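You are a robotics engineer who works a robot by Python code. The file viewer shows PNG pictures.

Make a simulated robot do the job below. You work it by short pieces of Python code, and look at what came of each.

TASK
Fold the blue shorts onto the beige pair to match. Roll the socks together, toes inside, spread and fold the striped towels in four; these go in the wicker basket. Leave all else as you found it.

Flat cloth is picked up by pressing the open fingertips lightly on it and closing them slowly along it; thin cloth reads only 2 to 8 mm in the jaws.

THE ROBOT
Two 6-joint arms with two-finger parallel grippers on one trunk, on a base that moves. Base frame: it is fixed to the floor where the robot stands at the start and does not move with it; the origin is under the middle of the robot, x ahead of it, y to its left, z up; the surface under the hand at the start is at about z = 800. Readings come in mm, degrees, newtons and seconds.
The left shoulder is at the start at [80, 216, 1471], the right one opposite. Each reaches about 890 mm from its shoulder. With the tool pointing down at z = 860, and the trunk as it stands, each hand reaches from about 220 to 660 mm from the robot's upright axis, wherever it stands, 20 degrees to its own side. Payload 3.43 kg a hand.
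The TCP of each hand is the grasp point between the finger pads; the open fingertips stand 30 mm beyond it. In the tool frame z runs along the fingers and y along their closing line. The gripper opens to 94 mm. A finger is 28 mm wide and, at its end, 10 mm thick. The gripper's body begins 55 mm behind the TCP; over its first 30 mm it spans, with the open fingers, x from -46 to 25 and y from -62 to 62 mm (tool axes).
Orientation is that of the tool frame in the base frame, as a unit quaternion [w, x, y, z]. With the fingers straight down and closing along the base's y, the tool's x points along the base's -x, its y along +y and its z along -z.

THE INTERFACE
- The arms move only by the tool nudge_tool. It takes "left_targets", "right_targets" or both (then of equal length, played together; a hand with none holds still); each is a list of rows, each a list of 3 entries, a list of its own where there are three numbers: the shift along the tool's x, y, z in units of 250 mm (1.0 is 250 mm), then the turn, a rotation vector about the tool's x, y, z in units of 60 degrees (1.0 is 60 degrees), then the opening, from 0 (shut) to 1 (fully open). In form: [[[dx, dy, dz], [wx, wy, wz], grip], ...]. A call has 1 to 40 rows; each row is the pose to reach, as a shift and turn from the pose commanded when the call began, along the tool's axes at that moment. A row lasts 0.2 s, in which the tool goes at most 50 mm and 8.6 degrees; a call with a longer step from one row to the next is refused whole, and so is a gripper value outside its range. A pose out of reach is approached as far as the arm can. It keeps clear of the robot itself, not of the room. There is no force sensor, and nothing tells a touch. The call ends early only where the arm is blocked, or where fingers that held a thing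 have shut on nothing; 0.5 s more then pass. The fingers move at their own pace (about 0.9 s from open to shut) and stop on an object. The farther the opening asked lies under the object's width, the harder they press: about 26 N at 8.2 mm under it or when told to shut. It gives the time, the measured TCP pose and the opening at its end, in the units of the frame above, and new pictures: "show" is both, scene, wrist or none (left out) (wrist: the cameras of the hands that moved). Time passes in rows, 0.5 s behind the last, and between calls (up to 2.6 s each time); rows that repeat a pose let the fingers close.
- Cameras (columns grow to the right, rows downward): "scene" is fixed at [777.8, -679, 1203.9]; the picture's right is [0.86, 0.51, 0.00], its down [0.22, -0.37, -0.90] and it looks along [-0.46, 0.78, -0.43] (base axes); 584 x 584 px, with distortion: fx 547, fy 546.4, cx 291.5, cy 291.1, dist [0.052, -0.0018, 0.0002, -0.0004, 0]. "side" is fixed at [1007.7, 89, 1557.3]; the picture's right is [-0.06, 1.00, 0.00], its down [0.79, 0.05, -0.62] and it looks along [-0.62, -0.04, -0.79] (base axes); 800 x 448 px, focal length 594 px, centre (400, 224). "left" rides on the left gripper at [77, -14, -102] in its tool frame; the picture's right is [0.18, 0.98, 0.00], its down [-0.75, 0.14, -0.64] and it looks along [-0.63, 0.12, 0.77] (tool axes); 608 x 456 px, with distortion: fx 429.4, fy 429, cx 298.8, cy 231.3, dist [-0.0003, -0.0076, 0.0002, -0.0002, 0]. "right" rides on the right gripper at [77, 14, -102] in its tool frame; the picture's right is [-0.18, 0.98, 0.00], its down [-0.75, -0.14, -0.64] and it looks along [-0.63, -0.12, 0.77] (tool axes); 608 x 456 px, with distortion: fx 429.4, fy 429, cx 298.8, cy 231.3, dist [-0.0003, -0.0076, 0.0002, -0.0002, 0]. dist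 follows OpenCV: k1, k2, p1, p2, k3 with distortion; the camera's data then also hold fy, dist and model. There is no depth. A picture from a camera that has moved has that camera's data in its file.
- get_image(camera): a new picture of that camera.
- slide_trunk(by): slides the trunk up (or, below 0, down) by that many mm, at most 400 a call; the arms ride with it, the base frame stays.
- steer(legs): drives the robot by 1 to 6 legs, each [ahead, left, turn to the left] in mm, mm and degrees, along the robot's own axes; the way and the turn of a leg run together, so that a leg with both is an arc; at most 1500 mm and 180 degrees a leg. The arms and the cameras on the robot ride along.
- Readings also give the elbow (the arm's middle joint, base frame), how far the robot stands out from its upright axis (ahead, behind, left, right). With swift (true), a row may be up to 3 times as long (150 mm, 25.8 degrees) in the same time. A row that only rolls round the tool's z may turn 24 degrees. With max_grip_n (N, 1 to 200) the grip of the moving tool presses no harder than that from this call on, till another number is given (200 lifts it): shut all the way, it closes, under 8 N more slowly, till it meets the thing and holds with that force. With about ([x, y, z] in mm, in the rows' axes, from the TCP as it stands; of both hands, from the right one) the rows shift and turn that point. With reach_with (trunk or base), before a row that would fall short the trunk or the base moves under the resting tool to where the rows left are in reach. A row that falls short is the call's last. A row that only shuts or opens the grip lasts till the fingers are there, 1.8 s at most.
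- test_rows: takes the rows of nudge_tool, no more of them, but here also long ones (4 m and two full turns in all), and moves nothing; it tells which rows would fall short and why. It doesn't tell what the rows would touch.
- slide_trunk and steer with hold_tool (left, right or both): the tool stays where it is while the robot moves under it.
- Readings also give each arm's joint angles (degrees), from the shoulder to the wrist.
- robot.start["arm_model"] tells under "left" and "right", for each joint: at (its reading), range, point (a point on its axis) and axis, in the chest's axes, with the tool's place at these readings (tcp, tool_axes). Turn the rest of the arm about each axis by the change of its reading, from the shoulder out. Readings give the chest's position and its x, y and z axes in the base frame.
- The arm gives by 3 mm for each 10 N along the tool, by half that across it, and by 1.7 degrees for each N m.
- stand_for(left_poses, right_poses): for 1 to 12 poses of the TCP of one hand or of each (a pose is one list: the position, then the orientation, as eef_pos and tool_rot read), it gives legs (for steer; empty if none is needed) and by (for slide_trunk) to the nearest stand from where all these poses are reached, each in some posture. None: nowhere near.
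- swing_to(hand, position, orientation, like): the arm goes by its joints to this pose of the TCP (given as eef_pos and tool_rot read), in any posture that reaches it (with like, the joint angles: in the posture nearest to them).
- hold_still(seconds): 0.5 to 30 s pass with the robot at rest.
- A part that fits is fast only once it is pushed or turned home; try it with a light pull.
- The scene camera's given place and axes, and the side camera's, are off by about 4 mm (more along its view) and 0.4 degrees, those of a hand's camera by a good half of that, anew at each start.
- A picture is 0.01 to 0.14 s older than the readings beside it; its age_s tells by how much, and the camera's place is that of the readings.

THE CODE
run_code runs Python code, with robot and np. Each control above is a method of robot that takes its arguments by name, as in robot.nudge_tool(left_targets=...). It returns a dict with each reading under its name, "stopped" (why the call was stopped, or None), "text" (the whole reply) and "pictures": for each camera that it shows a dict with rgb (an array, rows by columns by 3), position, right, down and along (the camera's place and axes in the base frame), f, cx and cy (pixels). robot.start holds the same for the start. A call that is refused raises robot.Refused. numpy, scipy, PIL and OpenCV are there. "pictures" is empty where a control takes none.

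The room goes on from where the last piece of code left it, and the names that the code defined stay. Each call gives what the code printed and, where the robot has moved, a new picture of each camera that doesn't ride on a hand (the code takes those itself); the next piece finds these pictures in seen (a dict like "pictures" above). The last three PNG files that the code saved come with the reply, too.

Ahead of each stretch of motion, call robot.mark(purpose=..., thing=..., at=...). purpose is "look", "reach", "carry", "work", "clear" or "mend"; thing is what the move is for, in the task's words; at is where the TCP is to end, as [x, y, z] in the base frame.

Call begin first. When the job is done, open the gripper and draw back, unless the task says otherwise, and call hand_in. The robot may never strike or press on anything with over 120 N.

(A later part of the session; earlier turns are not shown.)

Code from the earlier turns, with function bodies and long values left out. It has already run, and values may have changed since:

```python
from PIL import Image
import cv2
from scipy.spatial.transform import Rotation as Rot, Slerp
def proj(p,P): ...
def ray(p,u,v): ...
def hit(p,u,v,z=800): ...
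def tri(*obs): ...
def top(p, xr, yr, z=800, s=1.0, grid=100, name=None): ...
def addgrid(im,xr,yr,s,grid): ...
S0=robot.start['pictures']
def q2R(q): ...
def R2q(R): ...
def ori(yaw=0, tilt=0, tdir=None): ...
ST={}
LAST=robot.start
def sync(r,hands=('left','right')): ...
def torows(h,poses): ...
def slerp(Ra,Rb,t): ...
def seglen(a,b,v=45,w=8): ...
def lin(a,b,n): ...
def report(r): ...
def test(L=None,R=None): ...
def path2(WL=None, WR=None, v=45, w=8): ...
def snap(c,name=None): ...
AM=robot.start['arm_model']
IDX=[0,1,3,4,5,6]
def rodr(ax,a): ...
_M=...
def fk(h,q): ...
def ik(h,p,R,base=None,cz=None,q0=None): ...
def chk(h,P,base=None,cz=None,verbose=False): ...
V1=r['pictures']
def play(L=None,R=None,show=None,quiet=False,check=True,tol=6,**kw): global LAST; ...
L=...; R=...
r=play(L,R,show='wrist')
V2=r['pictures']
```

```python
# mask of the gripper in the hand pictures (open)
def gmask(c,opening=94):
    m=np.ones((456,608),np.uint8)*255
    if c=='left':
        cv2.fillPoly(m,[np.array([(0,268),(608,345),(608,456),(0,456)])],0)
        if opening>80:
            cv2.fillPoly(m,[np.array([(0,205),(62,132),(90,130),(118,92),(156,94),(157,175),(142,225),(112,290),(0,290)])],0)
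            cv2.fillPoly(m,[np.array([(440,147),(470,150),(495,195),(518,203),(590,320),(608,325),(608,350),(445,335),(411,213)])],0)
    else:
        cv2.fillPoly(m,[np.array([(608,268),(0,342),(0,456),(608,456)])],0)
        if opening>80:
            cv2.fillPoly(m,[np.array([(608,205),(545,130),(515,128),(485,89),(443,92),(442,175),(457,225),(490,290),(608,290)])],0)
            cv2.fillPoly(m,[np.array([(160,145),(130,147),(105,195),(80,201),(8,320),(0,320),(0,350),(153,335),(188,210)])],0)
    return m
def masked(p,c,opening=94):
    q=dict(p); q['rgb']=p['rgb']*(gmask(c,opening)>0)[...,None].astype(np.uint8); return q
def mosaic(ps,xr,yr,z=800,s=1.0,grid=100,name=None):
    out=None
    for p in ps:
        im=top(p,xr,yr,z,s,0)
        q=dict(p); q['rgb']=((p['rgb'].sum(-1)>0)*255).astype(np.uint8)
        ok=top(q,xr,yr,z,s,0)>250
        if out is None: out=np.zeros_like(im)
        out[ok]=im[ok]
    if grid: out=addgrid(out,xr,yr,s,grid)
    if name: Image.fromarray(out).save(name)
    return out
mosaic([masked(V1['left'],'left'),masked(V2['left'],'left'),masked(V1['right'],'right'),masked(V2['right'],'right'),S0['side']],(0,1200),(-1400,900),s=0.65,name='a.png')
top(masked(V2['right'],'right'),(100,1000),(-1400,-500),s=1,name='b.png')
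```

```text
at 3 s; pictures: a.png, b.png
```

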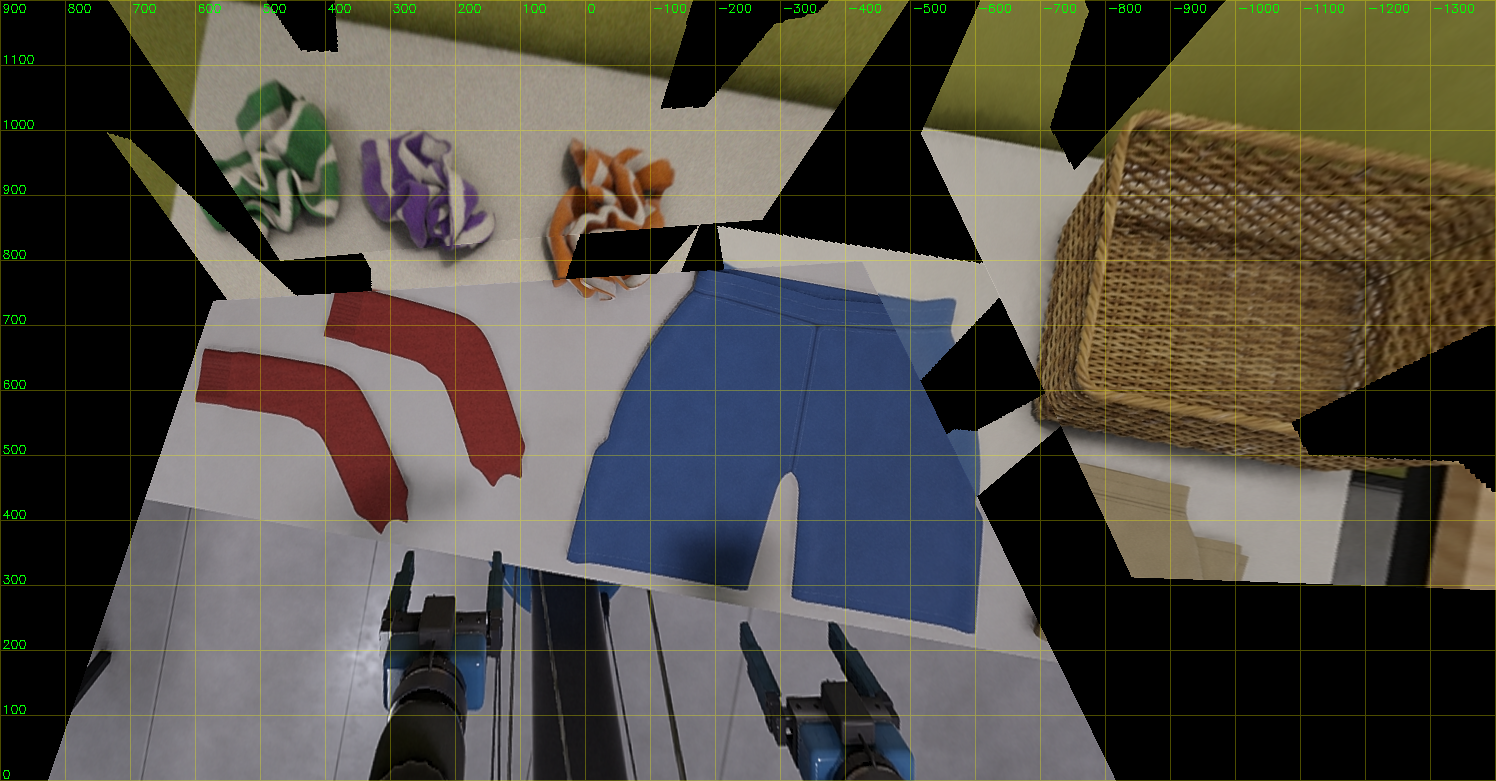

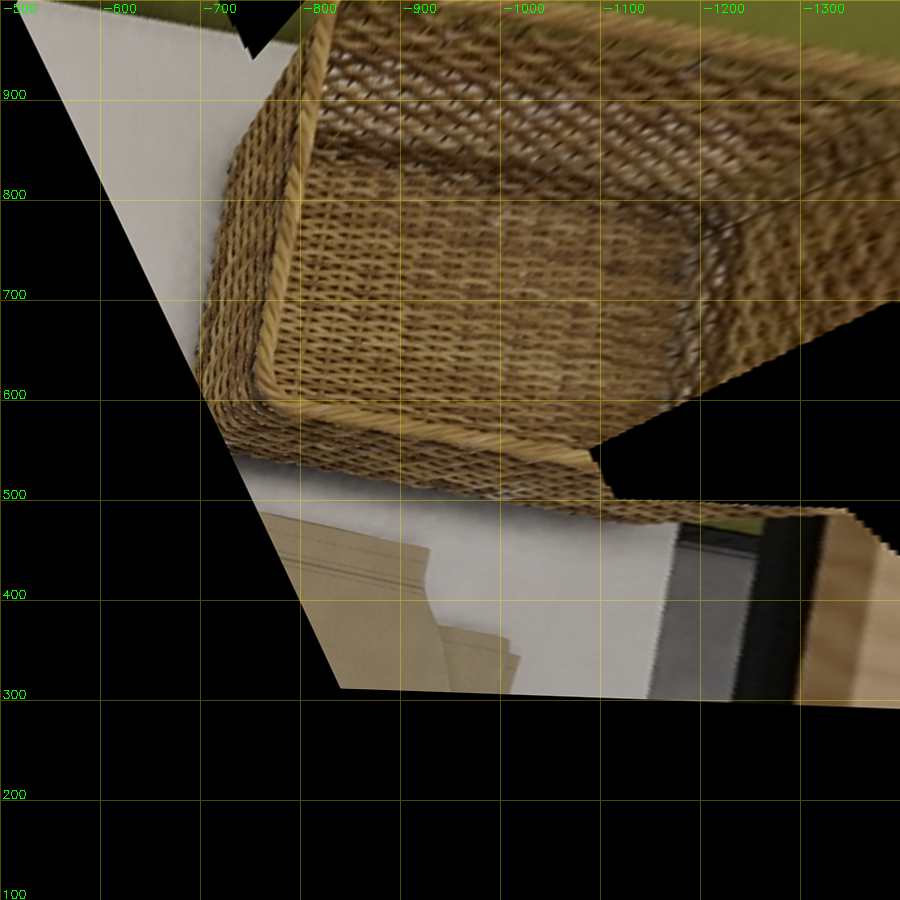

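```python
for W in [([260,-560,1130],ori(-80,18),1),([250,-580,1120],ori(-80,15),1),([230,-600,1100],ori(-75,12),1),([230,-560,1140],ori(-72,22),1)]:
    L,R=path2(None,[W]); 
    p0,R0,_=W
    cam=dict(V2['right']); cam['position']=np.array(p0)+R0.apply([77,14,-102]); cam['right']=R0.apply([-0.185,0.983,0]);cam['down']=R0.apply([-0.753,-0.142,-0.642]);cam['along']=R0.apply([-0.631,-0.1185,0.7665])
    print(chk('right',R), proj(cam,np.array([[490,-700,805],[220,-700,805],[170,-1000,805],[450,-930,805],[350,-1020,805]])).round().tolist())
```

```text
{'err': np.float64(25.5), 'margin': np.float64(0.0), 'elbz': 1118} [[511.0, 15.0], [240.0, 24.0], [230.0, 206.0], [418.0, 168.0], [344.0, 208.0]]
{'err': np.float64(26.5), 'margin': np.float64(0.0), 'elbz': 1120} [[532.0, 21.0], [253.0, 30.0], [238.0, 221.0], [432.0, 182.0], [355.0, 223.0]]
{'err': np.float64(17.6), 'margin': np.float64(0.0), 'elbz': 1120} [[549.0, 54.0], [267.0, 38.0], [228.0, 238.0], [432.0, 211.0], [349.0, 248.0]]
{'err': np.float64(12.5), 'margin': np.float64(0.0), 'elbz': 1113} [[503.0, 12.0], [244.0, -13.0], [205.0, 173.0], [394.0, 151.0], [318.0, 184.0]]
at 3 s; pictures: none, as the robot has not moved
```

```python
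def camat(h,p0,R0):
    s=1 if h=='right' else -1
    cam=dict(V2[h]); cam['position']=np.array(p0)+R0.apply([77,14*s,-102]); cam['right']=R0.apply([-0.185*s,0.983,0]);cam['down']=R0.apply([-0.753,-0.142*s,-0.642]);cam['along']=R0.apply([-0.631,-0.1185*s,0.7665])
    return cam
pts=np.array([[490,-700,805],[220,-700,805],[170,-1000,805],[450,-930,805],[350,-1020,805]])
for W in [([260,-620,1090],ori(-78,14),1),([270,-600,1100],ori(-80,16),1),([280,-590,1090],ori(-82,14),1),([260,-600,1080],ori(-80,13),1)]:
    L,R=path2(None,[W]); 
    print(chk('right',R), proj(camat('right',W[0],W[1]),pts).round().tolist())
```

```text
{'err': np.float64(0.0), 'margin': np.float64(1.2), 'elbz': 1122} [[546.0, 11.0], [234.0, 8.0], [218.0, 225.0], [429.0, 189.0], [344.0, 231.0]]
{'err': np.float64(0.0), 'margin': np.float64(0.6), 'elbz': 1121} [[529.0, 5.0], [226.0, 14.0], [221.0, 218.0], [424.0, 178.0], [344.0, 221.0]]
{'err': np.float64(0.0), 'margin': np.float64(0.2), 'elbz': 1121} [[524.0, 28.0], [224.0, 46.0], [227.0, 240.0], [428.0, 198.0], [349.0, 241.0]]
{'err': np.float64(0.0), 'margin': np.float64(1.0), 'elbz': 1120} [[547.0, 37.0], [241.0, 45.0], [230.0, 246.0], [437.0, 207.0], [355.0, 249.0]]
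at 3 s; pictures: none, as the robot has not moved
```

```python
L,R=path2(None,[([260,-610,1080],ori(-80,14),1)])
robot.mark(purpose='look',thing='beige pair',at=[260,-610,1080])
r=play(L,R,show='wrist')
V3=r['pictures']
Image.fromarray(V3['right']['rgb']).resize((1216,912),Image.LANCZOS).save('r.png')
top(masked(V3['right'],'right'),(100,600),(-1150,-600),z=810,s=2,name='b.png')
```

```text
left [ 558.9  160.4 1189.9] err [-1.1  0.4 -0.1] 0.3 deg grip 94.0 j [-5.8, 19.0, 0.0, 122.8, 1.9, -111.6, -2.1] elb [232.0, 200.0, 1141.0]
right [ 258.4 -609.6 1078.7] err [-1.6  0.4 -1.3] 0.5 deg grip 94.0 j [64.0, 11.1, 0.0, 114.6, -3.8, -112.4, 14.5] elb [126.0, -311.0, 1123.0]
t 4.9 base [1.2, 2.1, 0.0] chest z 1471.3 stopped None
at 5 s; pictures: scene, side, r.png, b.png
```

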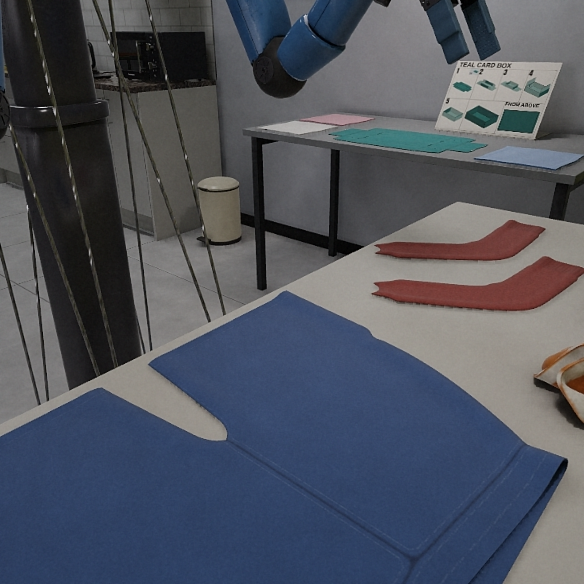

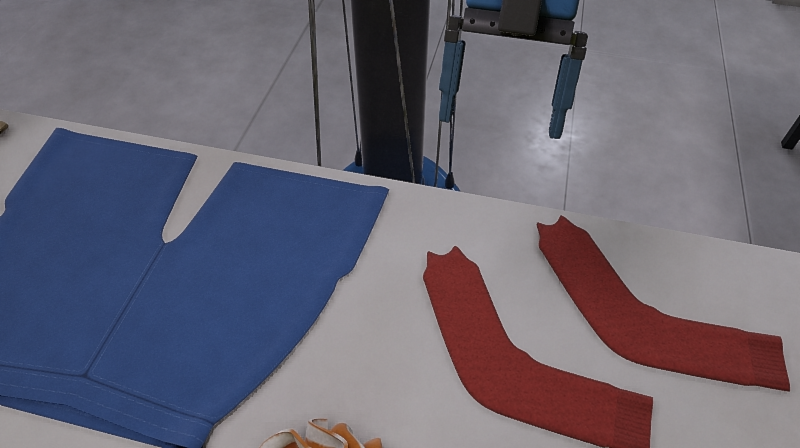

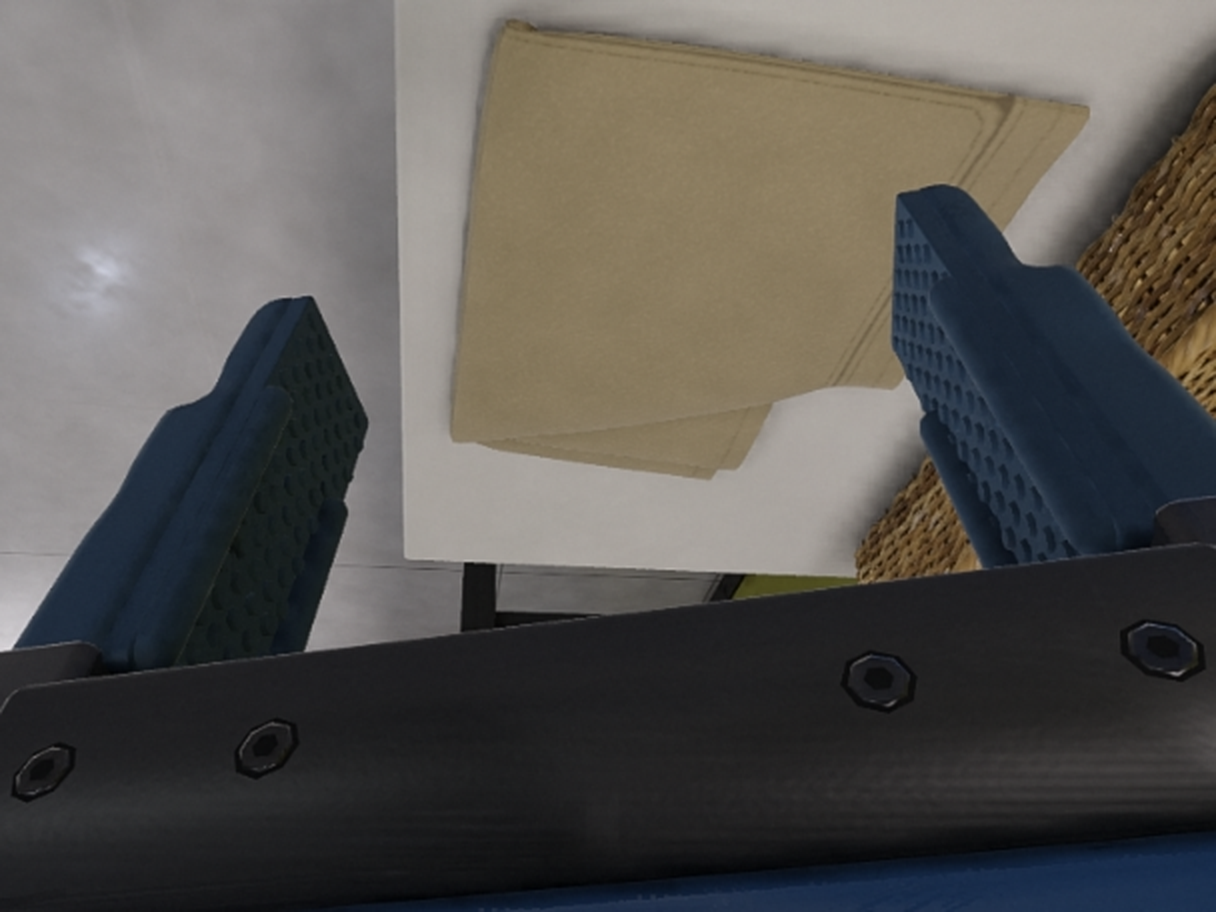

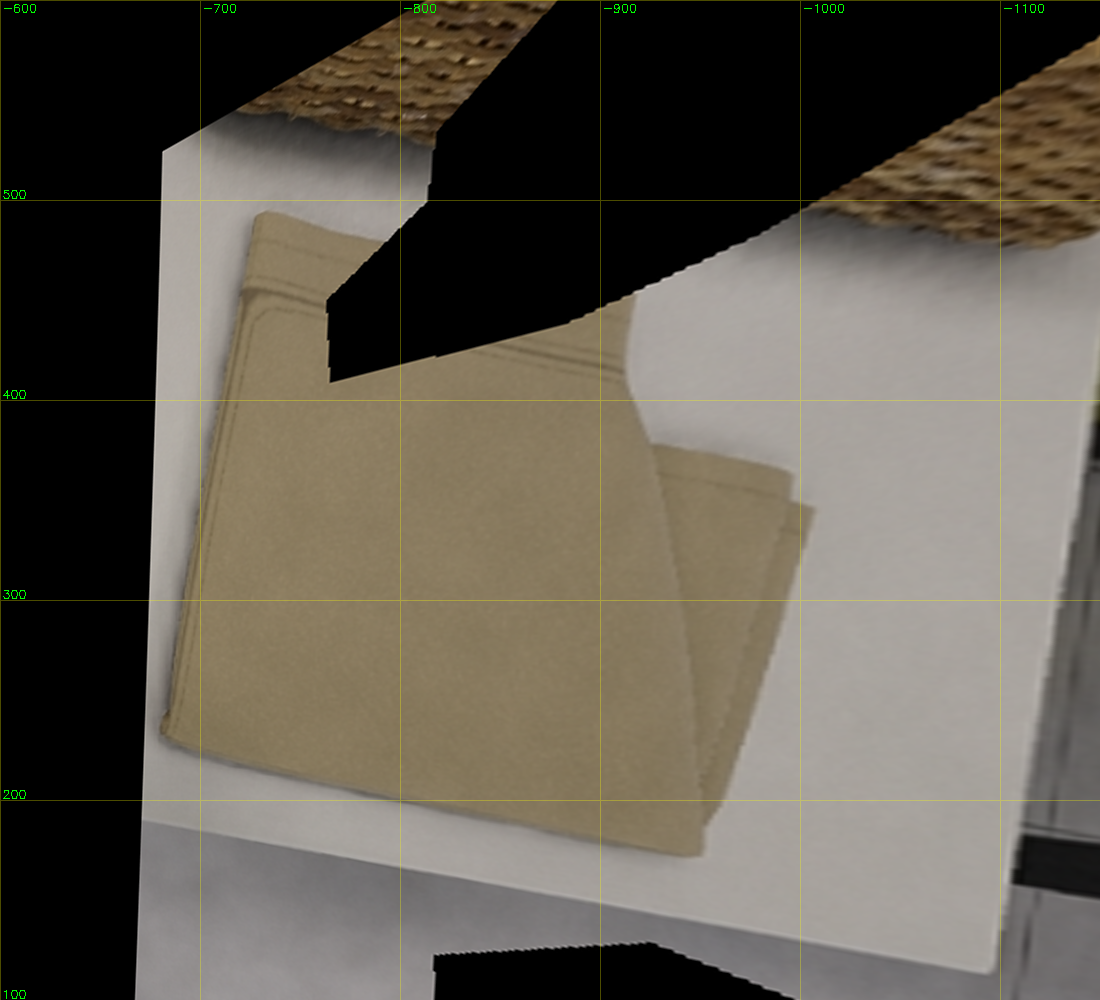

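```python
import time
sd=snap('side'); sc=snap('scene')
for uv in[(20,112),(300,166),(500,199),(790,251)]: print('edge',hit(sd,*uv,800))
print('edge r',hit(V3['right'],198,2,800),hit(V3['right'],203,278,800),hit(V3['right'],420,288,800))
Image.fromarray(sd['rgb'][0:220,280:520]).resize((960,880),Image.LANCZOS).save('a.png')
Image.fromarray(sc['rgb'][0:420,0:280]).resize((700,1050),Image.LANCZOS).save('b.png')
print(LAST['text'])
```

```text
edge [ 188.7 -684.6  800. ]
edge [ 296.3 -130.2  800. ]
edge [351.4 216.6 800. ]
edge [431.1 664.7 800. ]
edge r [ 189.1 -677.   800. ] [  111.3 -1109.4   800. ] [  479.  -1179.1   800. ]
clock: 4.9
left_eef_pos: [558.9, 160.4, 1189.9]
left_tool_rot: [0.26, 0.076, 0.962, -0.022]
left_grip_width: 94.0
left_joint angles: [-5.8, 19.0, 0.0, 122.8, 1.9, -111.6, -2.1]
left_elbow: [232.0, 200.0, 1141.0]
right_eef_pos: [258.4, -609.6, 1078.7]
right_tool_rot: [0.093, 0.641, 0.759, -0.075]
right_grip_width: 94.0
right_joint angles: [64.0, 11.1, 0.0, 114.6, -3.8, -112.4, 14.5]
right_elbow: [126.0, -311.0, 1123.0]
right joints allow a turn about the tool's z of: [150.0, -180.0]
trunk travel left (down, up): [-803.0, 37.0]
robot x, y, heading: [1.2, 2.1, 0.0]
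stands out: [590.0, 330.0, 300.0, 640.0]
chest position: [0.5, 0.3, 1471.3]
chest axes: [[1.0, 0.0, -0.0004], [0.0, 1.0, -0.0002], [0.0004, 0.0002, 1.0]]
at 5 s; pictures: a.png, b.png
```

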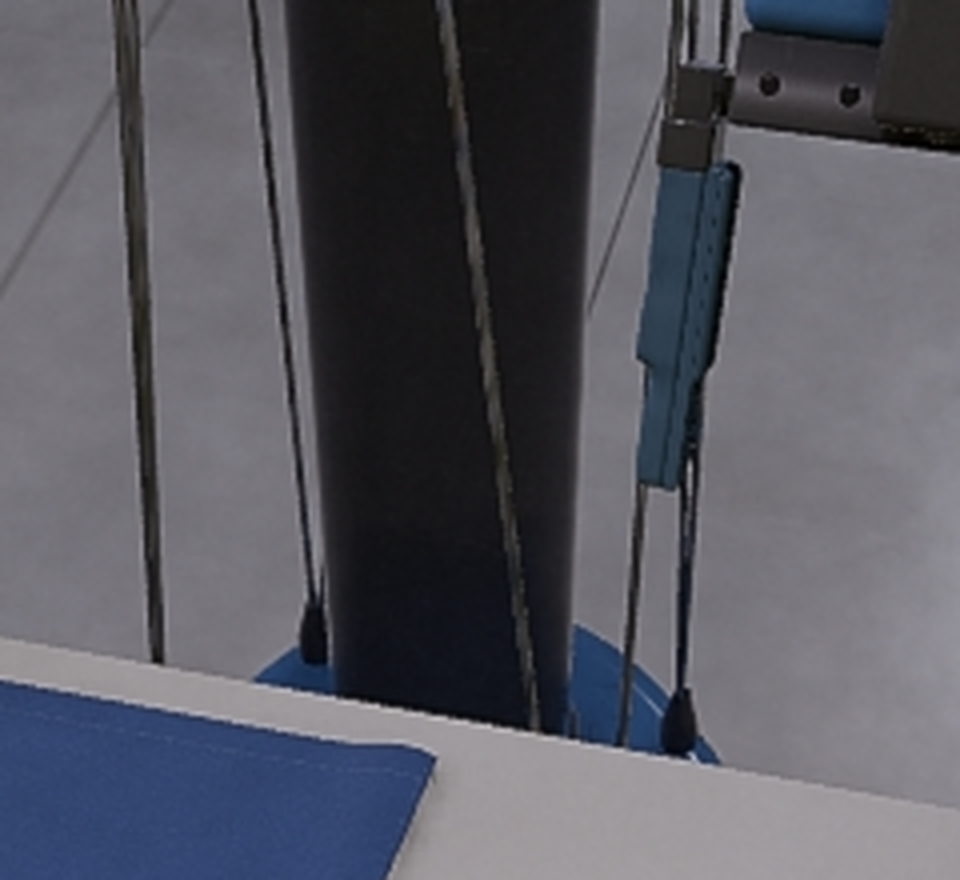

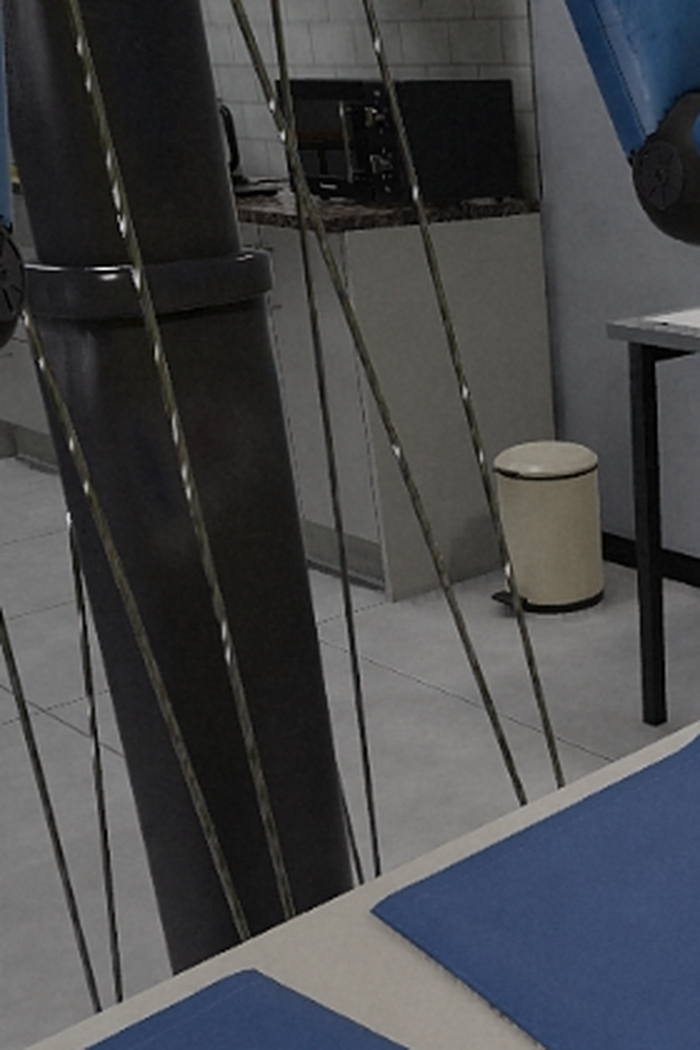

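```python
def plane(p,a,b):
    n=np.cross(ray(p,*a),ray(p,*b)); n/=np.linalg.norm(n); return n,n@p['position']
sr={'R1':((310.5,0),(319,165)),'R2':((391,0),(414,182)),'R3':((440.5,120),(436,185))}
cr={'A':((28,0),(116,365)),'B':((94,0),(209,321)),'C':((147,0),(224,314)),'D':((9,125),(98,375))}
for k,a in sr.items():
    for m,b in cr.items():
        n1,d1=plane(sd,*a);n2,d2=plane(sc,*b)
        print(k,m,[np.linalg.solve(np.array([n1,n2,[0,0,1]]),[d1,d2,z]).round() for z in(300,800,1200)])
TH=-10.2
TR=Rot.from_euler('z',TH,degrees=True)
def T(a,b,z=800): return TR.apply([a,b,z])
def toT(p): return TR.inv().apply(np.asarray(p,float))
for p in[(188.7,-684.6),(296.3,-130.2),(351.4,216.6),(431.1,664.7),(111.3,-1109.4),(479,-1179)]: print(toT([*p,800]))
def tcam(p):
    q=dict(p)
    for k in('position','right','down','along'): q[k]=TR.inv().apply(np.asarray(p[k],float))
    return q
mosaic([tcam(x) for x in[masked(V1['left'],'left'),masked(V2['left'],'left'),masked(V2['right'],'right'),masked(V3['right'],'right'),masked(V1['right'],'right'),sd]],(250,1150),(-1150,850),z=804,s=0.8,name='a.png');
```

```text
R1 A [array([ 164., -157.,  300.]), array([  89., -135.,  800.]), array([  30., -117., 1200.])]
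R1 B [array([ 462., -102.,  300.]), array([285., -99., 800.]), array([ 143.,  -96., 1200.])]
R1 C [array([ 435., -107.,  300.]), array([315., -93., 800.]), array([ 219.,  -82., 1200.])]
R1 D [array([ 162., -157.,  300.]), array([  28., -146.,  800.]), array([ -80., -137., 1200.])]
R2 A [array([-125.,   60.,  300.]), array([-104.,   11.,  800.]), array([ -88.,  -28., 1200.])]
R2 B [array([230., 110., 300.]), array([129.,  44., 800.]), array([  49.,   -9., 1200.])]
R2 C [array([231., 110., 300.]), array([180.,  51., 800.]), array([ 139.,    4., 1200.])]
R2 D [array([-172.,   53.,  300.]), array([-199.,   -2.,  800.]), array([-221.,  -47., 1200.])]
R3 A [array([-211.,  124.,  300.]), array([-256.,  125.,  800.]), array([-293.,  126., 1200.])]
R3 B [array([228., 112., 300.]), array([ 50., 117., 800.]), array([ -92.,  120., 1200.])]
R3 C [array([229., 112., 300.]), array([120., 115., 800.]), array([  33.,  117., 1200.])]
R3 D [array([-288.,  127.,  300.]), array([-408.,  129.,  800.]), array([-504.,  131., 1200.])]
[ 306.9 -640.4  800. ]
[314.7 -75.7 800. ]
[307.5 275.4 800. ]
[306.6 730.5 800. ]
[  306.  -1072.2   800. ]
[  680.2 -1075.5   800. ]
at 5 s; pictures: a.png
```

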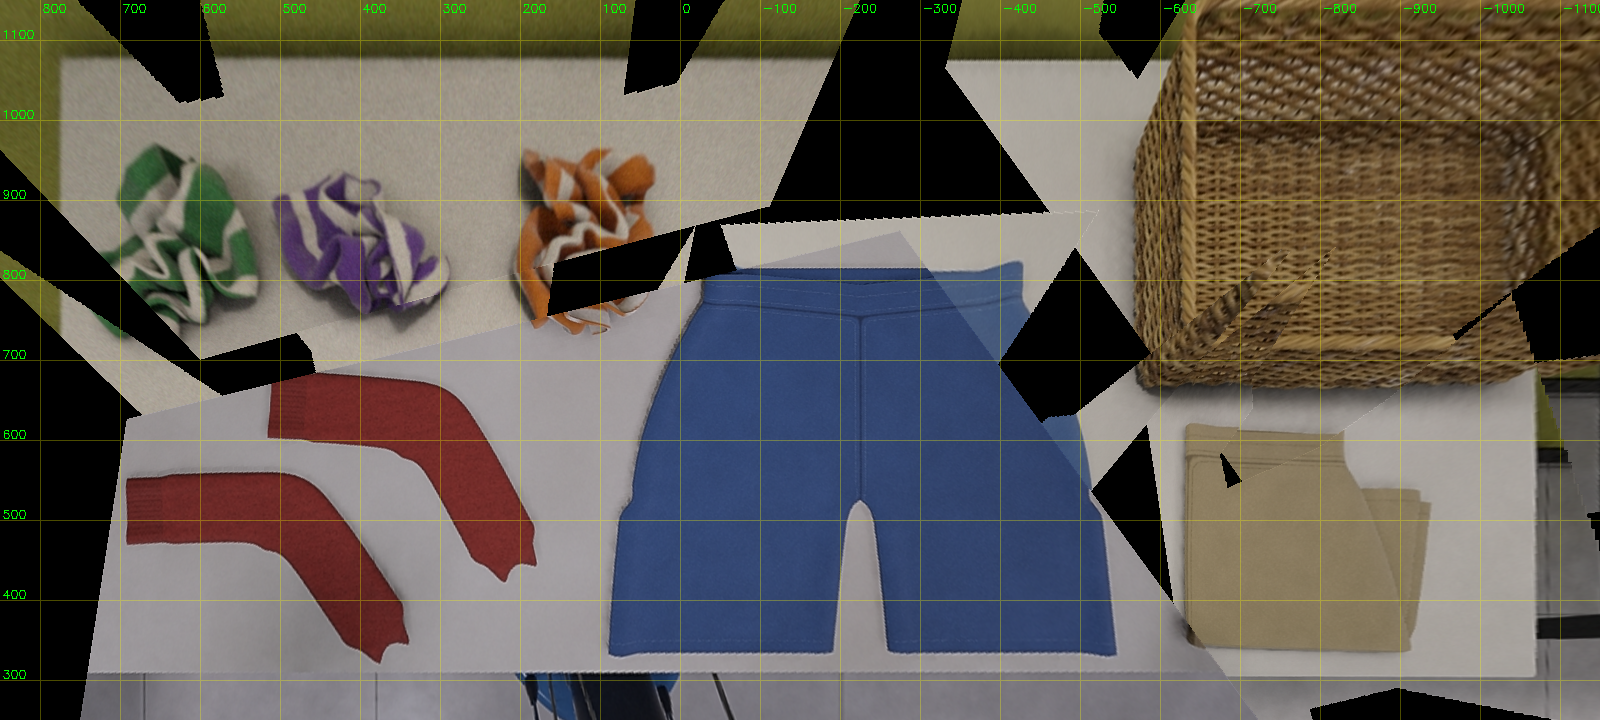

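```python
def P(a,b,z): return TR.apply([a,b,z])
def O(yaw=0,tilt=0,tdir=None): return TR*ori(yaw,tilt,tdir)
def W(a,b,z,yaw=0,tilt=0,tdir=None,g=0): return (P(a,b,z),O(yaw,tilt,tdir),g)
def B(a,b,h): 
    p=P(a,b,0); return [p[0],p[1],h+TH]
def baseT(r=None):
    r=r or LAST; x,y,h=r['robot x, y, heading']; p=toT([x,y,0]); return np.array([p[0],p[1],h-TH])
def segd(p1,q1,p2,q2):
    t=np.linspace(0,1,9)[:,None]; A=p1+(q1-p1)*t; Bq=p2+(q2-p2)*t
    return np.min(np.linalg.norm(A[:,None]-Bq[None],axis=-1))
def caps(h,q):
    tcp,Rm,pts,_=fk(h,q); s=1 if h=='right' else -1
    body=tcp+Rm@np.array([0,0,-70]); cam=tcp+Rm@np.array([85,14*s,-112])
    return [(pts[1],pts[2],58),(pts[2],pts[4],52),(pts[4],body,50),(tcp+Rm@np.array([-8,-35,-80]),tcp+Rm@np.array([-8,35,-80]),40),(body,tcp+Rm@np.array([0,0,20]),20),(cam,cam,25)]
def clear2(ql,qr):
    cl=caps('left',ql);cr_=caps('right',qr)
    d=min(segd(a[0],a[1],b[0],b[1])-a[2]-b[2] for a in cl for b in cr_)
    t=min(segd(a[0],a[1],np.array([0,0,-100.]),np.array([0,0,-700.]))-a[2]-105 for a in cl+cr_)
    return d,t
def chk2(L,R,base=None,cz=None,verbose=False):
    ql=qr=None; o=dict(err=0,marg=999,arm=999,trunk=999,elbz=9999)
    for l,r_ in zip(L,R):
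        ql,e1,m1,el1=ik('left',l[0],l[1],base,cz,ql); qr,e2,m2,el2=ik('right',r_[0],r_[1],base,cz,qr)
        d,t=clear2(ql,qr)
        if verbose: print(ql,round(e1,1),qr,round(e2,1),round(d),round(t))
        o=dict(err=max(o['err'],e1,e2),marg=min(o['marg'],m1,m2),arm=min(o['arm'],d),trunk=min(o['trunk'],t),elbz=min(o['elbz'],el1[2],el2[2]))
    return {k:round(float(v),1) for k,v in o.items()}
import itertools
L1=[W(365,70,900),W(365,70,829),W(365,-70,950,0,10,90)]
R1=[W(775,-42,900),W(775,-42,829),W(775,-110,930,0,10,90)]
L2=[W(365,-370,950,0,10,90),W(365,-520,850,0,35,90)]
R2=[W(775,-380,930,0,10,90),W(775,-405,850,0,35,90)]
for h in(20,30,40):
  for cz in(1380,1430):
    for b in(-150,-220,-290):
        print(h,cz,b,chk2(L1,R1,B(105,b,h),cz),'|',b-400,chk2(L2,R2,B(105,b-400,h),cz))
```

```text
20 1380 -150 {'err': 638.9, 'marg': 0.0, 'arm': 127.8, 'trunk': 30.9, 'elbz': 1017.2} | -550 {'err': 49.8, 'marg': 0.0, 'arm': 54.9, 'trunk': -7.8, 'elbz': 1016.3}
20 1380 -220 {'err': 55.7, 'marg': 0.0, 'arm': 103.0, 'trunk': 53.9, 'elbz': 1016.0} | -620 {'err': 34.5, 'marg': 0.0, 'arm': 109.9, 'trunk': 13.9, 'elbz': 1017.2}
20 1380 -290 {'err': 732.9, 'marg': 0.0, 'arm': 164.1, 'trunk': 56.5, 'elbz': 1016.3} | -690 {'err': 49.3, 'marg': 0.0, 'arm': 157.2, 'trunk': 37.4, 'elbz': 1016.0}
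20 1430 -150 {'err': 29.3, 'marg': 0.0, 'arm': 66.4, 'trunk': 30.8, 'elbz': 1066.1} | -550 {'err': 12.7, 'marg': 0.3, 'arm': 117.7, 'trunk': -7.0, 'elbz': 1067.7}
20 1430 -220 {'err': 55.6, 'marg': 0.0, 'arm': 107.6, 'trunk': 53.6, 'elbz': 1066.8} | -620 {'err': 37.8, 'marg': 0.0, 'arm': 173.7, 'trunk': 11.2, 'elbz': 1068.4}
20 1430 -290 {'err': 92.2, 'marg': 1.9, 'arm': 155.0, 'trunk': 56.9, 'elbz': 1067.0} | -690 {'err': 66.8, 'marg': 0.0, 'arm': 175.0, 'trunk': 34.6, 'elbz': 1065.9}
30 1380 -150 {'err': 57.0, 'marg': 0.0, 'arm': 43.1, 'trunk': 17.1, 'elbz': 1016.0} | -550 {'err': 46.7, 'marg': 0.0, 'arm': 22.0, 'trunk': -26.5, 'elbz': 1016.5}
30 1380 -220 {'err': 590.2, 'marg': 0.0, 'arm': 187.5, 'trunk': 41.9, 'elbz': 1015.9} | -620 {'err': 34.7, 'marg': 0.0, 'arm': 55.2, 'trunk': -1.7, 'elbz': 1016.1}
30 1380 -290 {'err': 731.3, 'marg': 0.0, 'arm': 157.8, 'trunk': 62.4, 'elbz': 1016.0} | -690 {'err': 499.0, 'marg': 0.0, 'arm': 5.1, 'trunk': 23.2, 'elbz': 1016.2}
30 1430 -150 {'err': 8.8, 'marg': 0.0, 'arm': 52.8, 'trunk': 16.5, 'elbz': 1066.4} | -550 {'err': 0.1, 'marg': 0.4, 'arm': 78.9, 'trunk': -23.8, 'elbz': 1065.9}
30 1430 -220 {'err': 26.3, 'marg': 0.0, 'arm': 96.1, 'trunk': 41.9, 'elbz': 1066.1} | -620 {'err': 3.2, 'marg': 2.7, 'arm': 146.4, 'trunk': -3.6, 'elbz': 1066.0}
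30 1430 -290 {'err': 54.2, 'marg': 1.7, 'arm': 134.1, 'trunk': 62.7, 'elbz': 1066.0} | -690 {'err': 36.5, 'marg': 0.0, 'arm': 183.0, 'trunk': 20.3, 'elbz': 1065.9}
40 1380 -150 {'err': 47.2, 'marg': 0.0, 'arm': 30.6, 'trunk': 0.7, 'elbz': 1016.4} | -550 {'err': 39.7, 'marg': 0.0, 'arm': 7.1, 'trunk': -45.7, 'elbz': 1020.0}
40 1380 -220 {'err': 43.0, 'marg': 0.0, 'arm': 74.9, 'trunk': 27.6, 'elbz': 1016.9} | -620 {'err': 29.8, 'marg': 0.0, 'arm': 27.3, 'trunk': -19.0, 'elbz': 1019.0}
40 1380 -290 {'err': 34.3, 'marg': 0.0, 'arm': 121.6, 'trunk': 52.4, 'elbz': 1019.0} | -690 {'err': 18.3, 'marg': 0.0, 'arm': 66.8, 'trunk': 8.1, 'elbz': 1019.8}
40 1430 -150 {'err': 1.4, 'marg': 0.0, 'arm': 35.8, 'trunk': 1.7, 'elbz': 1066.4} | -550 {'err': 0.1, 'marg': 1.4, 'arm': 47.8, 'trunk': -44.6, 'elbz': 1067.8}
40 1430 -220 {'err': 0.1, 'marg': 0.7, 'arm': 81.1, 'trunk': 29.1, 'elbz': 1067.0} | -620 {'err': 0.1, 'marg': 3.3, 'arm': 76.2, 'trunk': -18.6, 'elbz': 1067.1}
40 1430 -290 {'err': 29.6, 'marg': 2.4, 'arm': 123.7, 'trunk': 52.1, 'elbz': 1067.2} | -690 {'err': 1.5, 'marg': 5.4, 'arm': 160.9, 'trunk': 5.8, 'elbz': 1067.7}
at 5 s; pictures: none, as the robot has not moved
```

```python
_ik0=ik
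def seed(h,pl,Rl):
    m=_M[h]; w=pl-Rl[:,2]*205; s=m['pt'][1]; d=w-s
    yaw=np.degrees(np.arctan2(d[1],d[0])); r_=np.hypot(d[0],d[1]); D=min(np.linalg.norm(d),680)
    l1,l2=364.3,319.8
    el=np.degrees(np.arccos(np.clip((D*D-l1*l1-l2*l2)/(2*l1*l2),-1,1)))
    up=np.degrees(np.arctan2(r_,-d[2]))-np.degrees(np.arctan2(l2*np.sin(np.radians(el)),l1+l2*np.cos(np.radians(el))))
    q=np.array([yaw if h=='left' else -yaw,up-5.8,el+12.3,0,-90,0.])
    _,_,pts,axs=fk(h,q)
    # wrist angles
    best=None
    for q4 in(0,-40,40,-80,80):
        for q6 in(-120,-60,0,60,120):
            qq=q.copy();qq[3]=q4;qq[5]=q6
            e=-np.trace(fk(h,qq)[1].T@Rl)
            if best is None or e<best[0]: best=(e,qq)
    return np.clip(best[1],m['rg'][:,0],m['rg'][:,1])
def ik(h,p,R,base=None,cz=None,q0=None):
    if base is None: base=LAST['robot x, y, heading']
    if cz is None: cz=LAST['chest position'][2]
    if q0 is not None and q0[2]>25:
        return _ik0(h,p,R,base,cz,q0)
    Bm=Rot.from_euler('z',base[2],degrees=True); o=np.array([base[0],base[1],cz])
    return _ik0(h,p,R,base,cz,seed(h,Bm.inv().apply(np.asarray(p,float)-o),(Bm.inv()*R).as_matrix()))
def Ot(yaw,ta,tb):
    # fingers lean by ta toward +a and tb toward +b
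    return O(yaw,np.hypot(ta,tb),np.degrees(np.arctan2(tb,ta)))
def Wt(a,b,z,yaw=0,ta=0,tb=0,g=0): return (P(a,b,z),Ot(yaw,ta,tb),g)
L1=[Wt(378,70,900),Wt(378,70,829),Wt(378,-70,950,0,8,10)]
R1=[Wt(765,-42,900,0,10),Wt(765,-42,829,0,6),Wt(765,-110,930,0,15,10)]
L2=[Wt(378,-370,950,0,8,10),Wt(378,-520,850,0,0,35)]
R2=[Wt(765,-370,930,0,15,10),Wt(765,-405,850,0,15,35)]
t0=time.time()
for h in(20,30):
  for cz in(1420,):
    for b in(-160,-220,-280):
        print(h,cz,b,chk2(L1,R1,B(105,b,h),cz),'|',b-450,chk2(L2,R2,B(105,b-450,h),cz))
print(time.time()-t0)
```

```text
20 1420 -160 {'err': 6.2, 'marg': 2.5, 'arm': 67.1, 'trunk': 30.9, 'elbz': 1056.0} | -610 {'err': 0.2, 'marg': 2.6, 'arm': 49.4, 'trunk': 13.6, 'elbz': 1060.5}
20 1420 -220 {'err': 31.8, 'marg': 5.1, 'arm': 102.0, 'trunk': 52.2, 'elbz': 1057.8} | -670 {'err': 21.0, 'marg': 0.0, 'arm': 85.4, 'trunk': 31.0, 'elbz': 1056.4}
20 1420 -280 {'err': 63.3, 'marg': 8.1, 'arm': 129.8, 'trunk': 59.9, 'elbz': 1056.4} | -730 {'err': 55.9, 'marg': 0.0, 'arm': 135.5, 'trunk': 49.9, 'elbz': 1056.2}
30 1420 -160 {'err': 0.2, 'marg': 3.7, 'arm': 56.7, 'trunk': 17.0, 'elbz': 1056.0} | -610 {'err': 0.2, 'marg': 5.5, 'arm': 8.0, 'trunk': -1.8, 'elbz': 1056.6}
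30 1420 -220 {'err': 0.5, 'marg': 5.5, 'arm': 94.8, 'trunk': 39.6, 'elbz': 1055.9} | -670 {'err': 0.0, 'marg': 8.0, 'arm': 51.3, 'trunk': 17.3, 'elbz': 1056.5}
30 1420 -280 {'err': 28.7, 'marg': 7.8, 'arm': 127.9, 'trunk': 59.7, 'elbz': 1056.3} | -730 {'err': 21.4, 'marg': 12.1, 'arm': 91.1, 'trunk': 37.8, 'elbz': 1056.0}
0.44278740882873535
at 5 s; pictures: none, as the robot has not moved
```

```python
for h in(20,25,30):
  for cz in(1380,1400):
    for b in(-240,-270):
        L1=[Wt(378,70,900),Wt(378,70,829),Wt(378,-20,930,0,8,0)]
        R1=[Wt(765,-42,880,0,12),Wt(765,-42,829,0,10),Wt(765,-62,905,0,15,0)]
        L2=[Wt(378,-350,930,0,8,0),Wt(378,-520,850,0,0,25)]
        R2=[Wt(765,-392,905,0,15,0),Wt(765,-405,850,0,15,30)]
        print(h,cz,b,chk2(L1,R1,B(100,b,h),cz),'|',b-330,chk2(L2,R2,B(100,b-330,h),cz))
```

```text
20 1380 -240 {'err': 17.6, 'marg': 2.3, 'arm': 147.4, 'trunk': 60.8, 'elbz': 1016.4} | -570 {'err': 3.6, 'marg': 0.0, 'arm': -24.8, 'trunk': 12.7, 'elbz': 1019.4}
20 1380 -270 {'err': 35.0, 'marg': 2.2, 'arm': 160.1, 'trunk': 60.7, 'elbz': 1016.0} | -600 {'err': 0.4, 'marg': 0.0, 'arm': -4.7, 'trunk': 21.8, 'elbz': 1018.7}
20 1400 -240 {'err': 28.4, 'marg': 6.0, 'arm': 149.4, 'trunk': 60.8, 'elbz': 1036.7} | -570 {'err': 0.1, 'marg': 2.6, 'arm': -7.5, 'trunk': 13.6, 'elbz': 1040.5}
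20 1400 -270 {'err': 41.7, 'marg': 5.9, 'arm': 161.7, 'trunk': 60.5, 'elbz': 1036.2} | -600 {'err': 0.1, 'marg': 3.3, 'arm': 14.0, 'trunk': 23.2, 'elbz': 1038.6}
25 1380 -240 {'err': 0.5, 'marg': 2.2, 'arm': 139.3, 'trunk': 65.4, 'elbz': 1015.9} | -570 {'err': 0.1, 'marg': 0.5, 'arm': -35.2, 'trunk': 3.8, 'elbz': 1017.1}
25 1380 -270 {'err': 16.4, 'marg': 2.2, 'arm': 154.9, 'trunk': 66.4, 'elbz': 1015.9} | -600 {'err': 0.2, 'marg': 1.0, 'arm': -16.7, 'trunk': 14.4, 'elbz': 1017.1}
25 1400 -240 {'err': 12.4, 'marg': 0.0, 'arm': 147.0, 'trunk': 65.3, 'elbz': 1036.0} | -570 {'err': 0.2, 'marg': 3.8, 'arm': -21.6, 'trunk': 4.7, 'elbz': 1037.8}
25 1400 -270 {'err': 27.3, 'marg': 5.9, 'arm': 159.5, 'trunk': 66.3, 'elbz': 1035.9} | -600 {'err': 0.1, 'marg': 4.3, 'arm': -2.3, 'trunk': 15.4, 'elbz': 1037.7}
30 1380 -240 {'err': 0.1, 'marg': 2.3, 'arm': 131.3, 'trunk': 67.3, 'elbz': 1016.0} | -570 {'err': 0.1, 'marg': 1.7, 'arm': -44.0, 'trunk': -5.3, 'elbz': 1016.0}
30 1380 -270 {'err': 0.2, 'marg': 2.4, 'arm': 147.4, 'trunk': 67.3, 'elbz': 1016.0} | -600 {'err': 0.1, 'marg': 2.2, 'arm': -26.1, 'trunk': 5.5, 'elbz': 1016.0}
30 1400 -240 {'err': 0.1, 'marg': 5.9, 'arm': 139.0, 'trunk': 67.2, 'elbz': 1036.0} | -570 {'err': 0.1, 'marg': 5.1, 'arm': -33.0, 'trunk': -4.4, 'elbz': 1036.3}
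30 1400 -270 {'err': 10.9, 'marg': 0.0, 'arm': 154.1, 'trunk': 67.4, 'elbz': 1036.3} | -600 {'err': 0.2, 'marg': 5.5, 'arm': -14.8, 'trunk': 6.4, 'elbz': 1036.3}
at 5 s; pictures: none, as the robot has not moved
```

```python
def leg_to(a,b,h):
    x,y,hd=LAST['robot x, y, heading']; tx,ty,th=B(a,b,h)
    d=Rot.from_euler('z',-hd,degrees=True).apply([tx-x,ty-y,0])[:2]; w=np.radians(th-hd)
    if abs(w)>1e-4:
        V=np.array([[np.sin(w),-(1-np.cos(w))],[1-np.cos(w),np.sin(w)]])/w; d=np.linalg.solve(V,d)
    return [float(d[0]),float(d[1]),float(th-hd)]
def Tpose(h,r=None):
    r=r or LAST; R_=TR.inv()*q2R(r[h+'_tool_rot']); z=R_.apply([0,0,1]); y=R_.apply([0,1,0])
    return f"{h} T{toT(r[h+'_eef_pos'])} z-axis {np.round(z,2).tolist()} y-axis {np.round(y,2).tolist()} grip {r[h+'_grip_width']}"
def report(r):
    for h in('left','right'):
        print(Tpose(h,r),'err',toT(np.array(r[h+'_eef_pos'])-ST[h][0]),'j',[round(x) for i,x in enumerate(r[h+'_joint angles']) if i!=2])
    print('t',r['clock'],'baseT',baseT(r),'chest z',r['chest position'][2],'stopped',r['stopped'])
def drive(a,b,h,hold=None):
    global LAST
    kw={'hold_tool':hold} if hold else {}
    r=robot.steer(legs=[leg_to(a,b,h)],**kw); LAST=r; sync(r); report(r)
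    extra=[l for l in r['text'].split('\n') if not any(l.startswith(k) for k in('clock','left_','right_','trunk travel','robot x','stands out','chest','left joints','right joints'))]
    if extra: print(extra)
    return r
def trunk(z,hold=None):
    global LAST
    kw={'hold_tool':hold} if hold else {}
    r=robot.slide_trunk(by=float(z-LAST['chest position'][2]),**kw); LAST=r; sync(r); report(r); return r
robot.mark(purpose='reach',thing='blue shorts',at=P(378,67,829).tolist())
r=drive(100,-240,30)
r=trunk(1405)
```

```text
left T[ 504.7  172.1 1190.1] z-axis [0.47, 0.18, -0.86] y-axis [-0.35, 0.94, -0.0] grip 94.0 err [0. 0. 0.] j [-6, 19, 123, 2, -112, -2]
right T[ 627.5 -645.1 1078. ] z-axis [0.15, -0.18, -0.97] y-axis [0.77, 0.64, 0.0] grip 94.0 err [0. 0. 0.] j [64, 11, 115, -4, -112, 14]
t 7.6 baseT [  96.5 -244.9   29.6] chest z 1471.3 stopped None
left T[ 503.6  173.1 1124.3] z-axis [0.47, 0.18, -0.86] y-axis [-0.35, 0.94, -0.0] grip 94.0 err [0. 0. 0.] j [-6, 19, 123, 2, -112, -2]
right T[ 626.7 -644.1 1012.7] z-axis [0.15, -0.18, -0.97] y-axis [0.77, 0.64, 0.0] grip 94.0 err [0. 0. 0.] j [64, 11, 115, -4, -112, 14]
t 9.0 baseT [  96.5 -244.8   29.7] chest z 1405.4 stopped None
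at 9 s; pictures: scene, side
```

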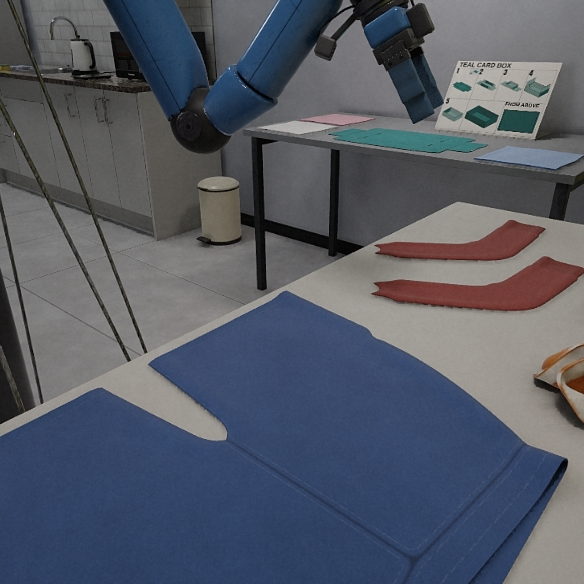

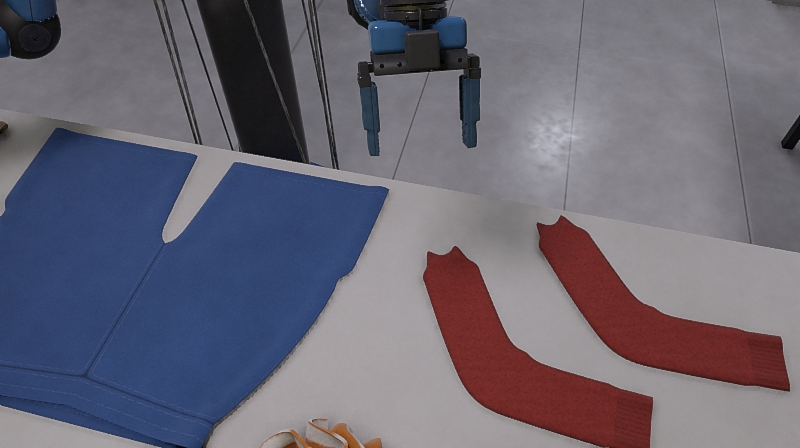

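```python
V4r=snap('right','r.png')
def tt(p,ar,br,z=804,s=2,grid=50,name=None): return top(tcam(p),ar,br,z,s,grid,name)
a=tt(S0['side'],(300,850),(-270,130),z=804); b=tt(S0['scene'],(300,850),(-270,130),z=804)
Image.fromarray(np.hstack([a,b])).save('a.png')
```

```text
at 9 s; pictures: r.png, a.png
```

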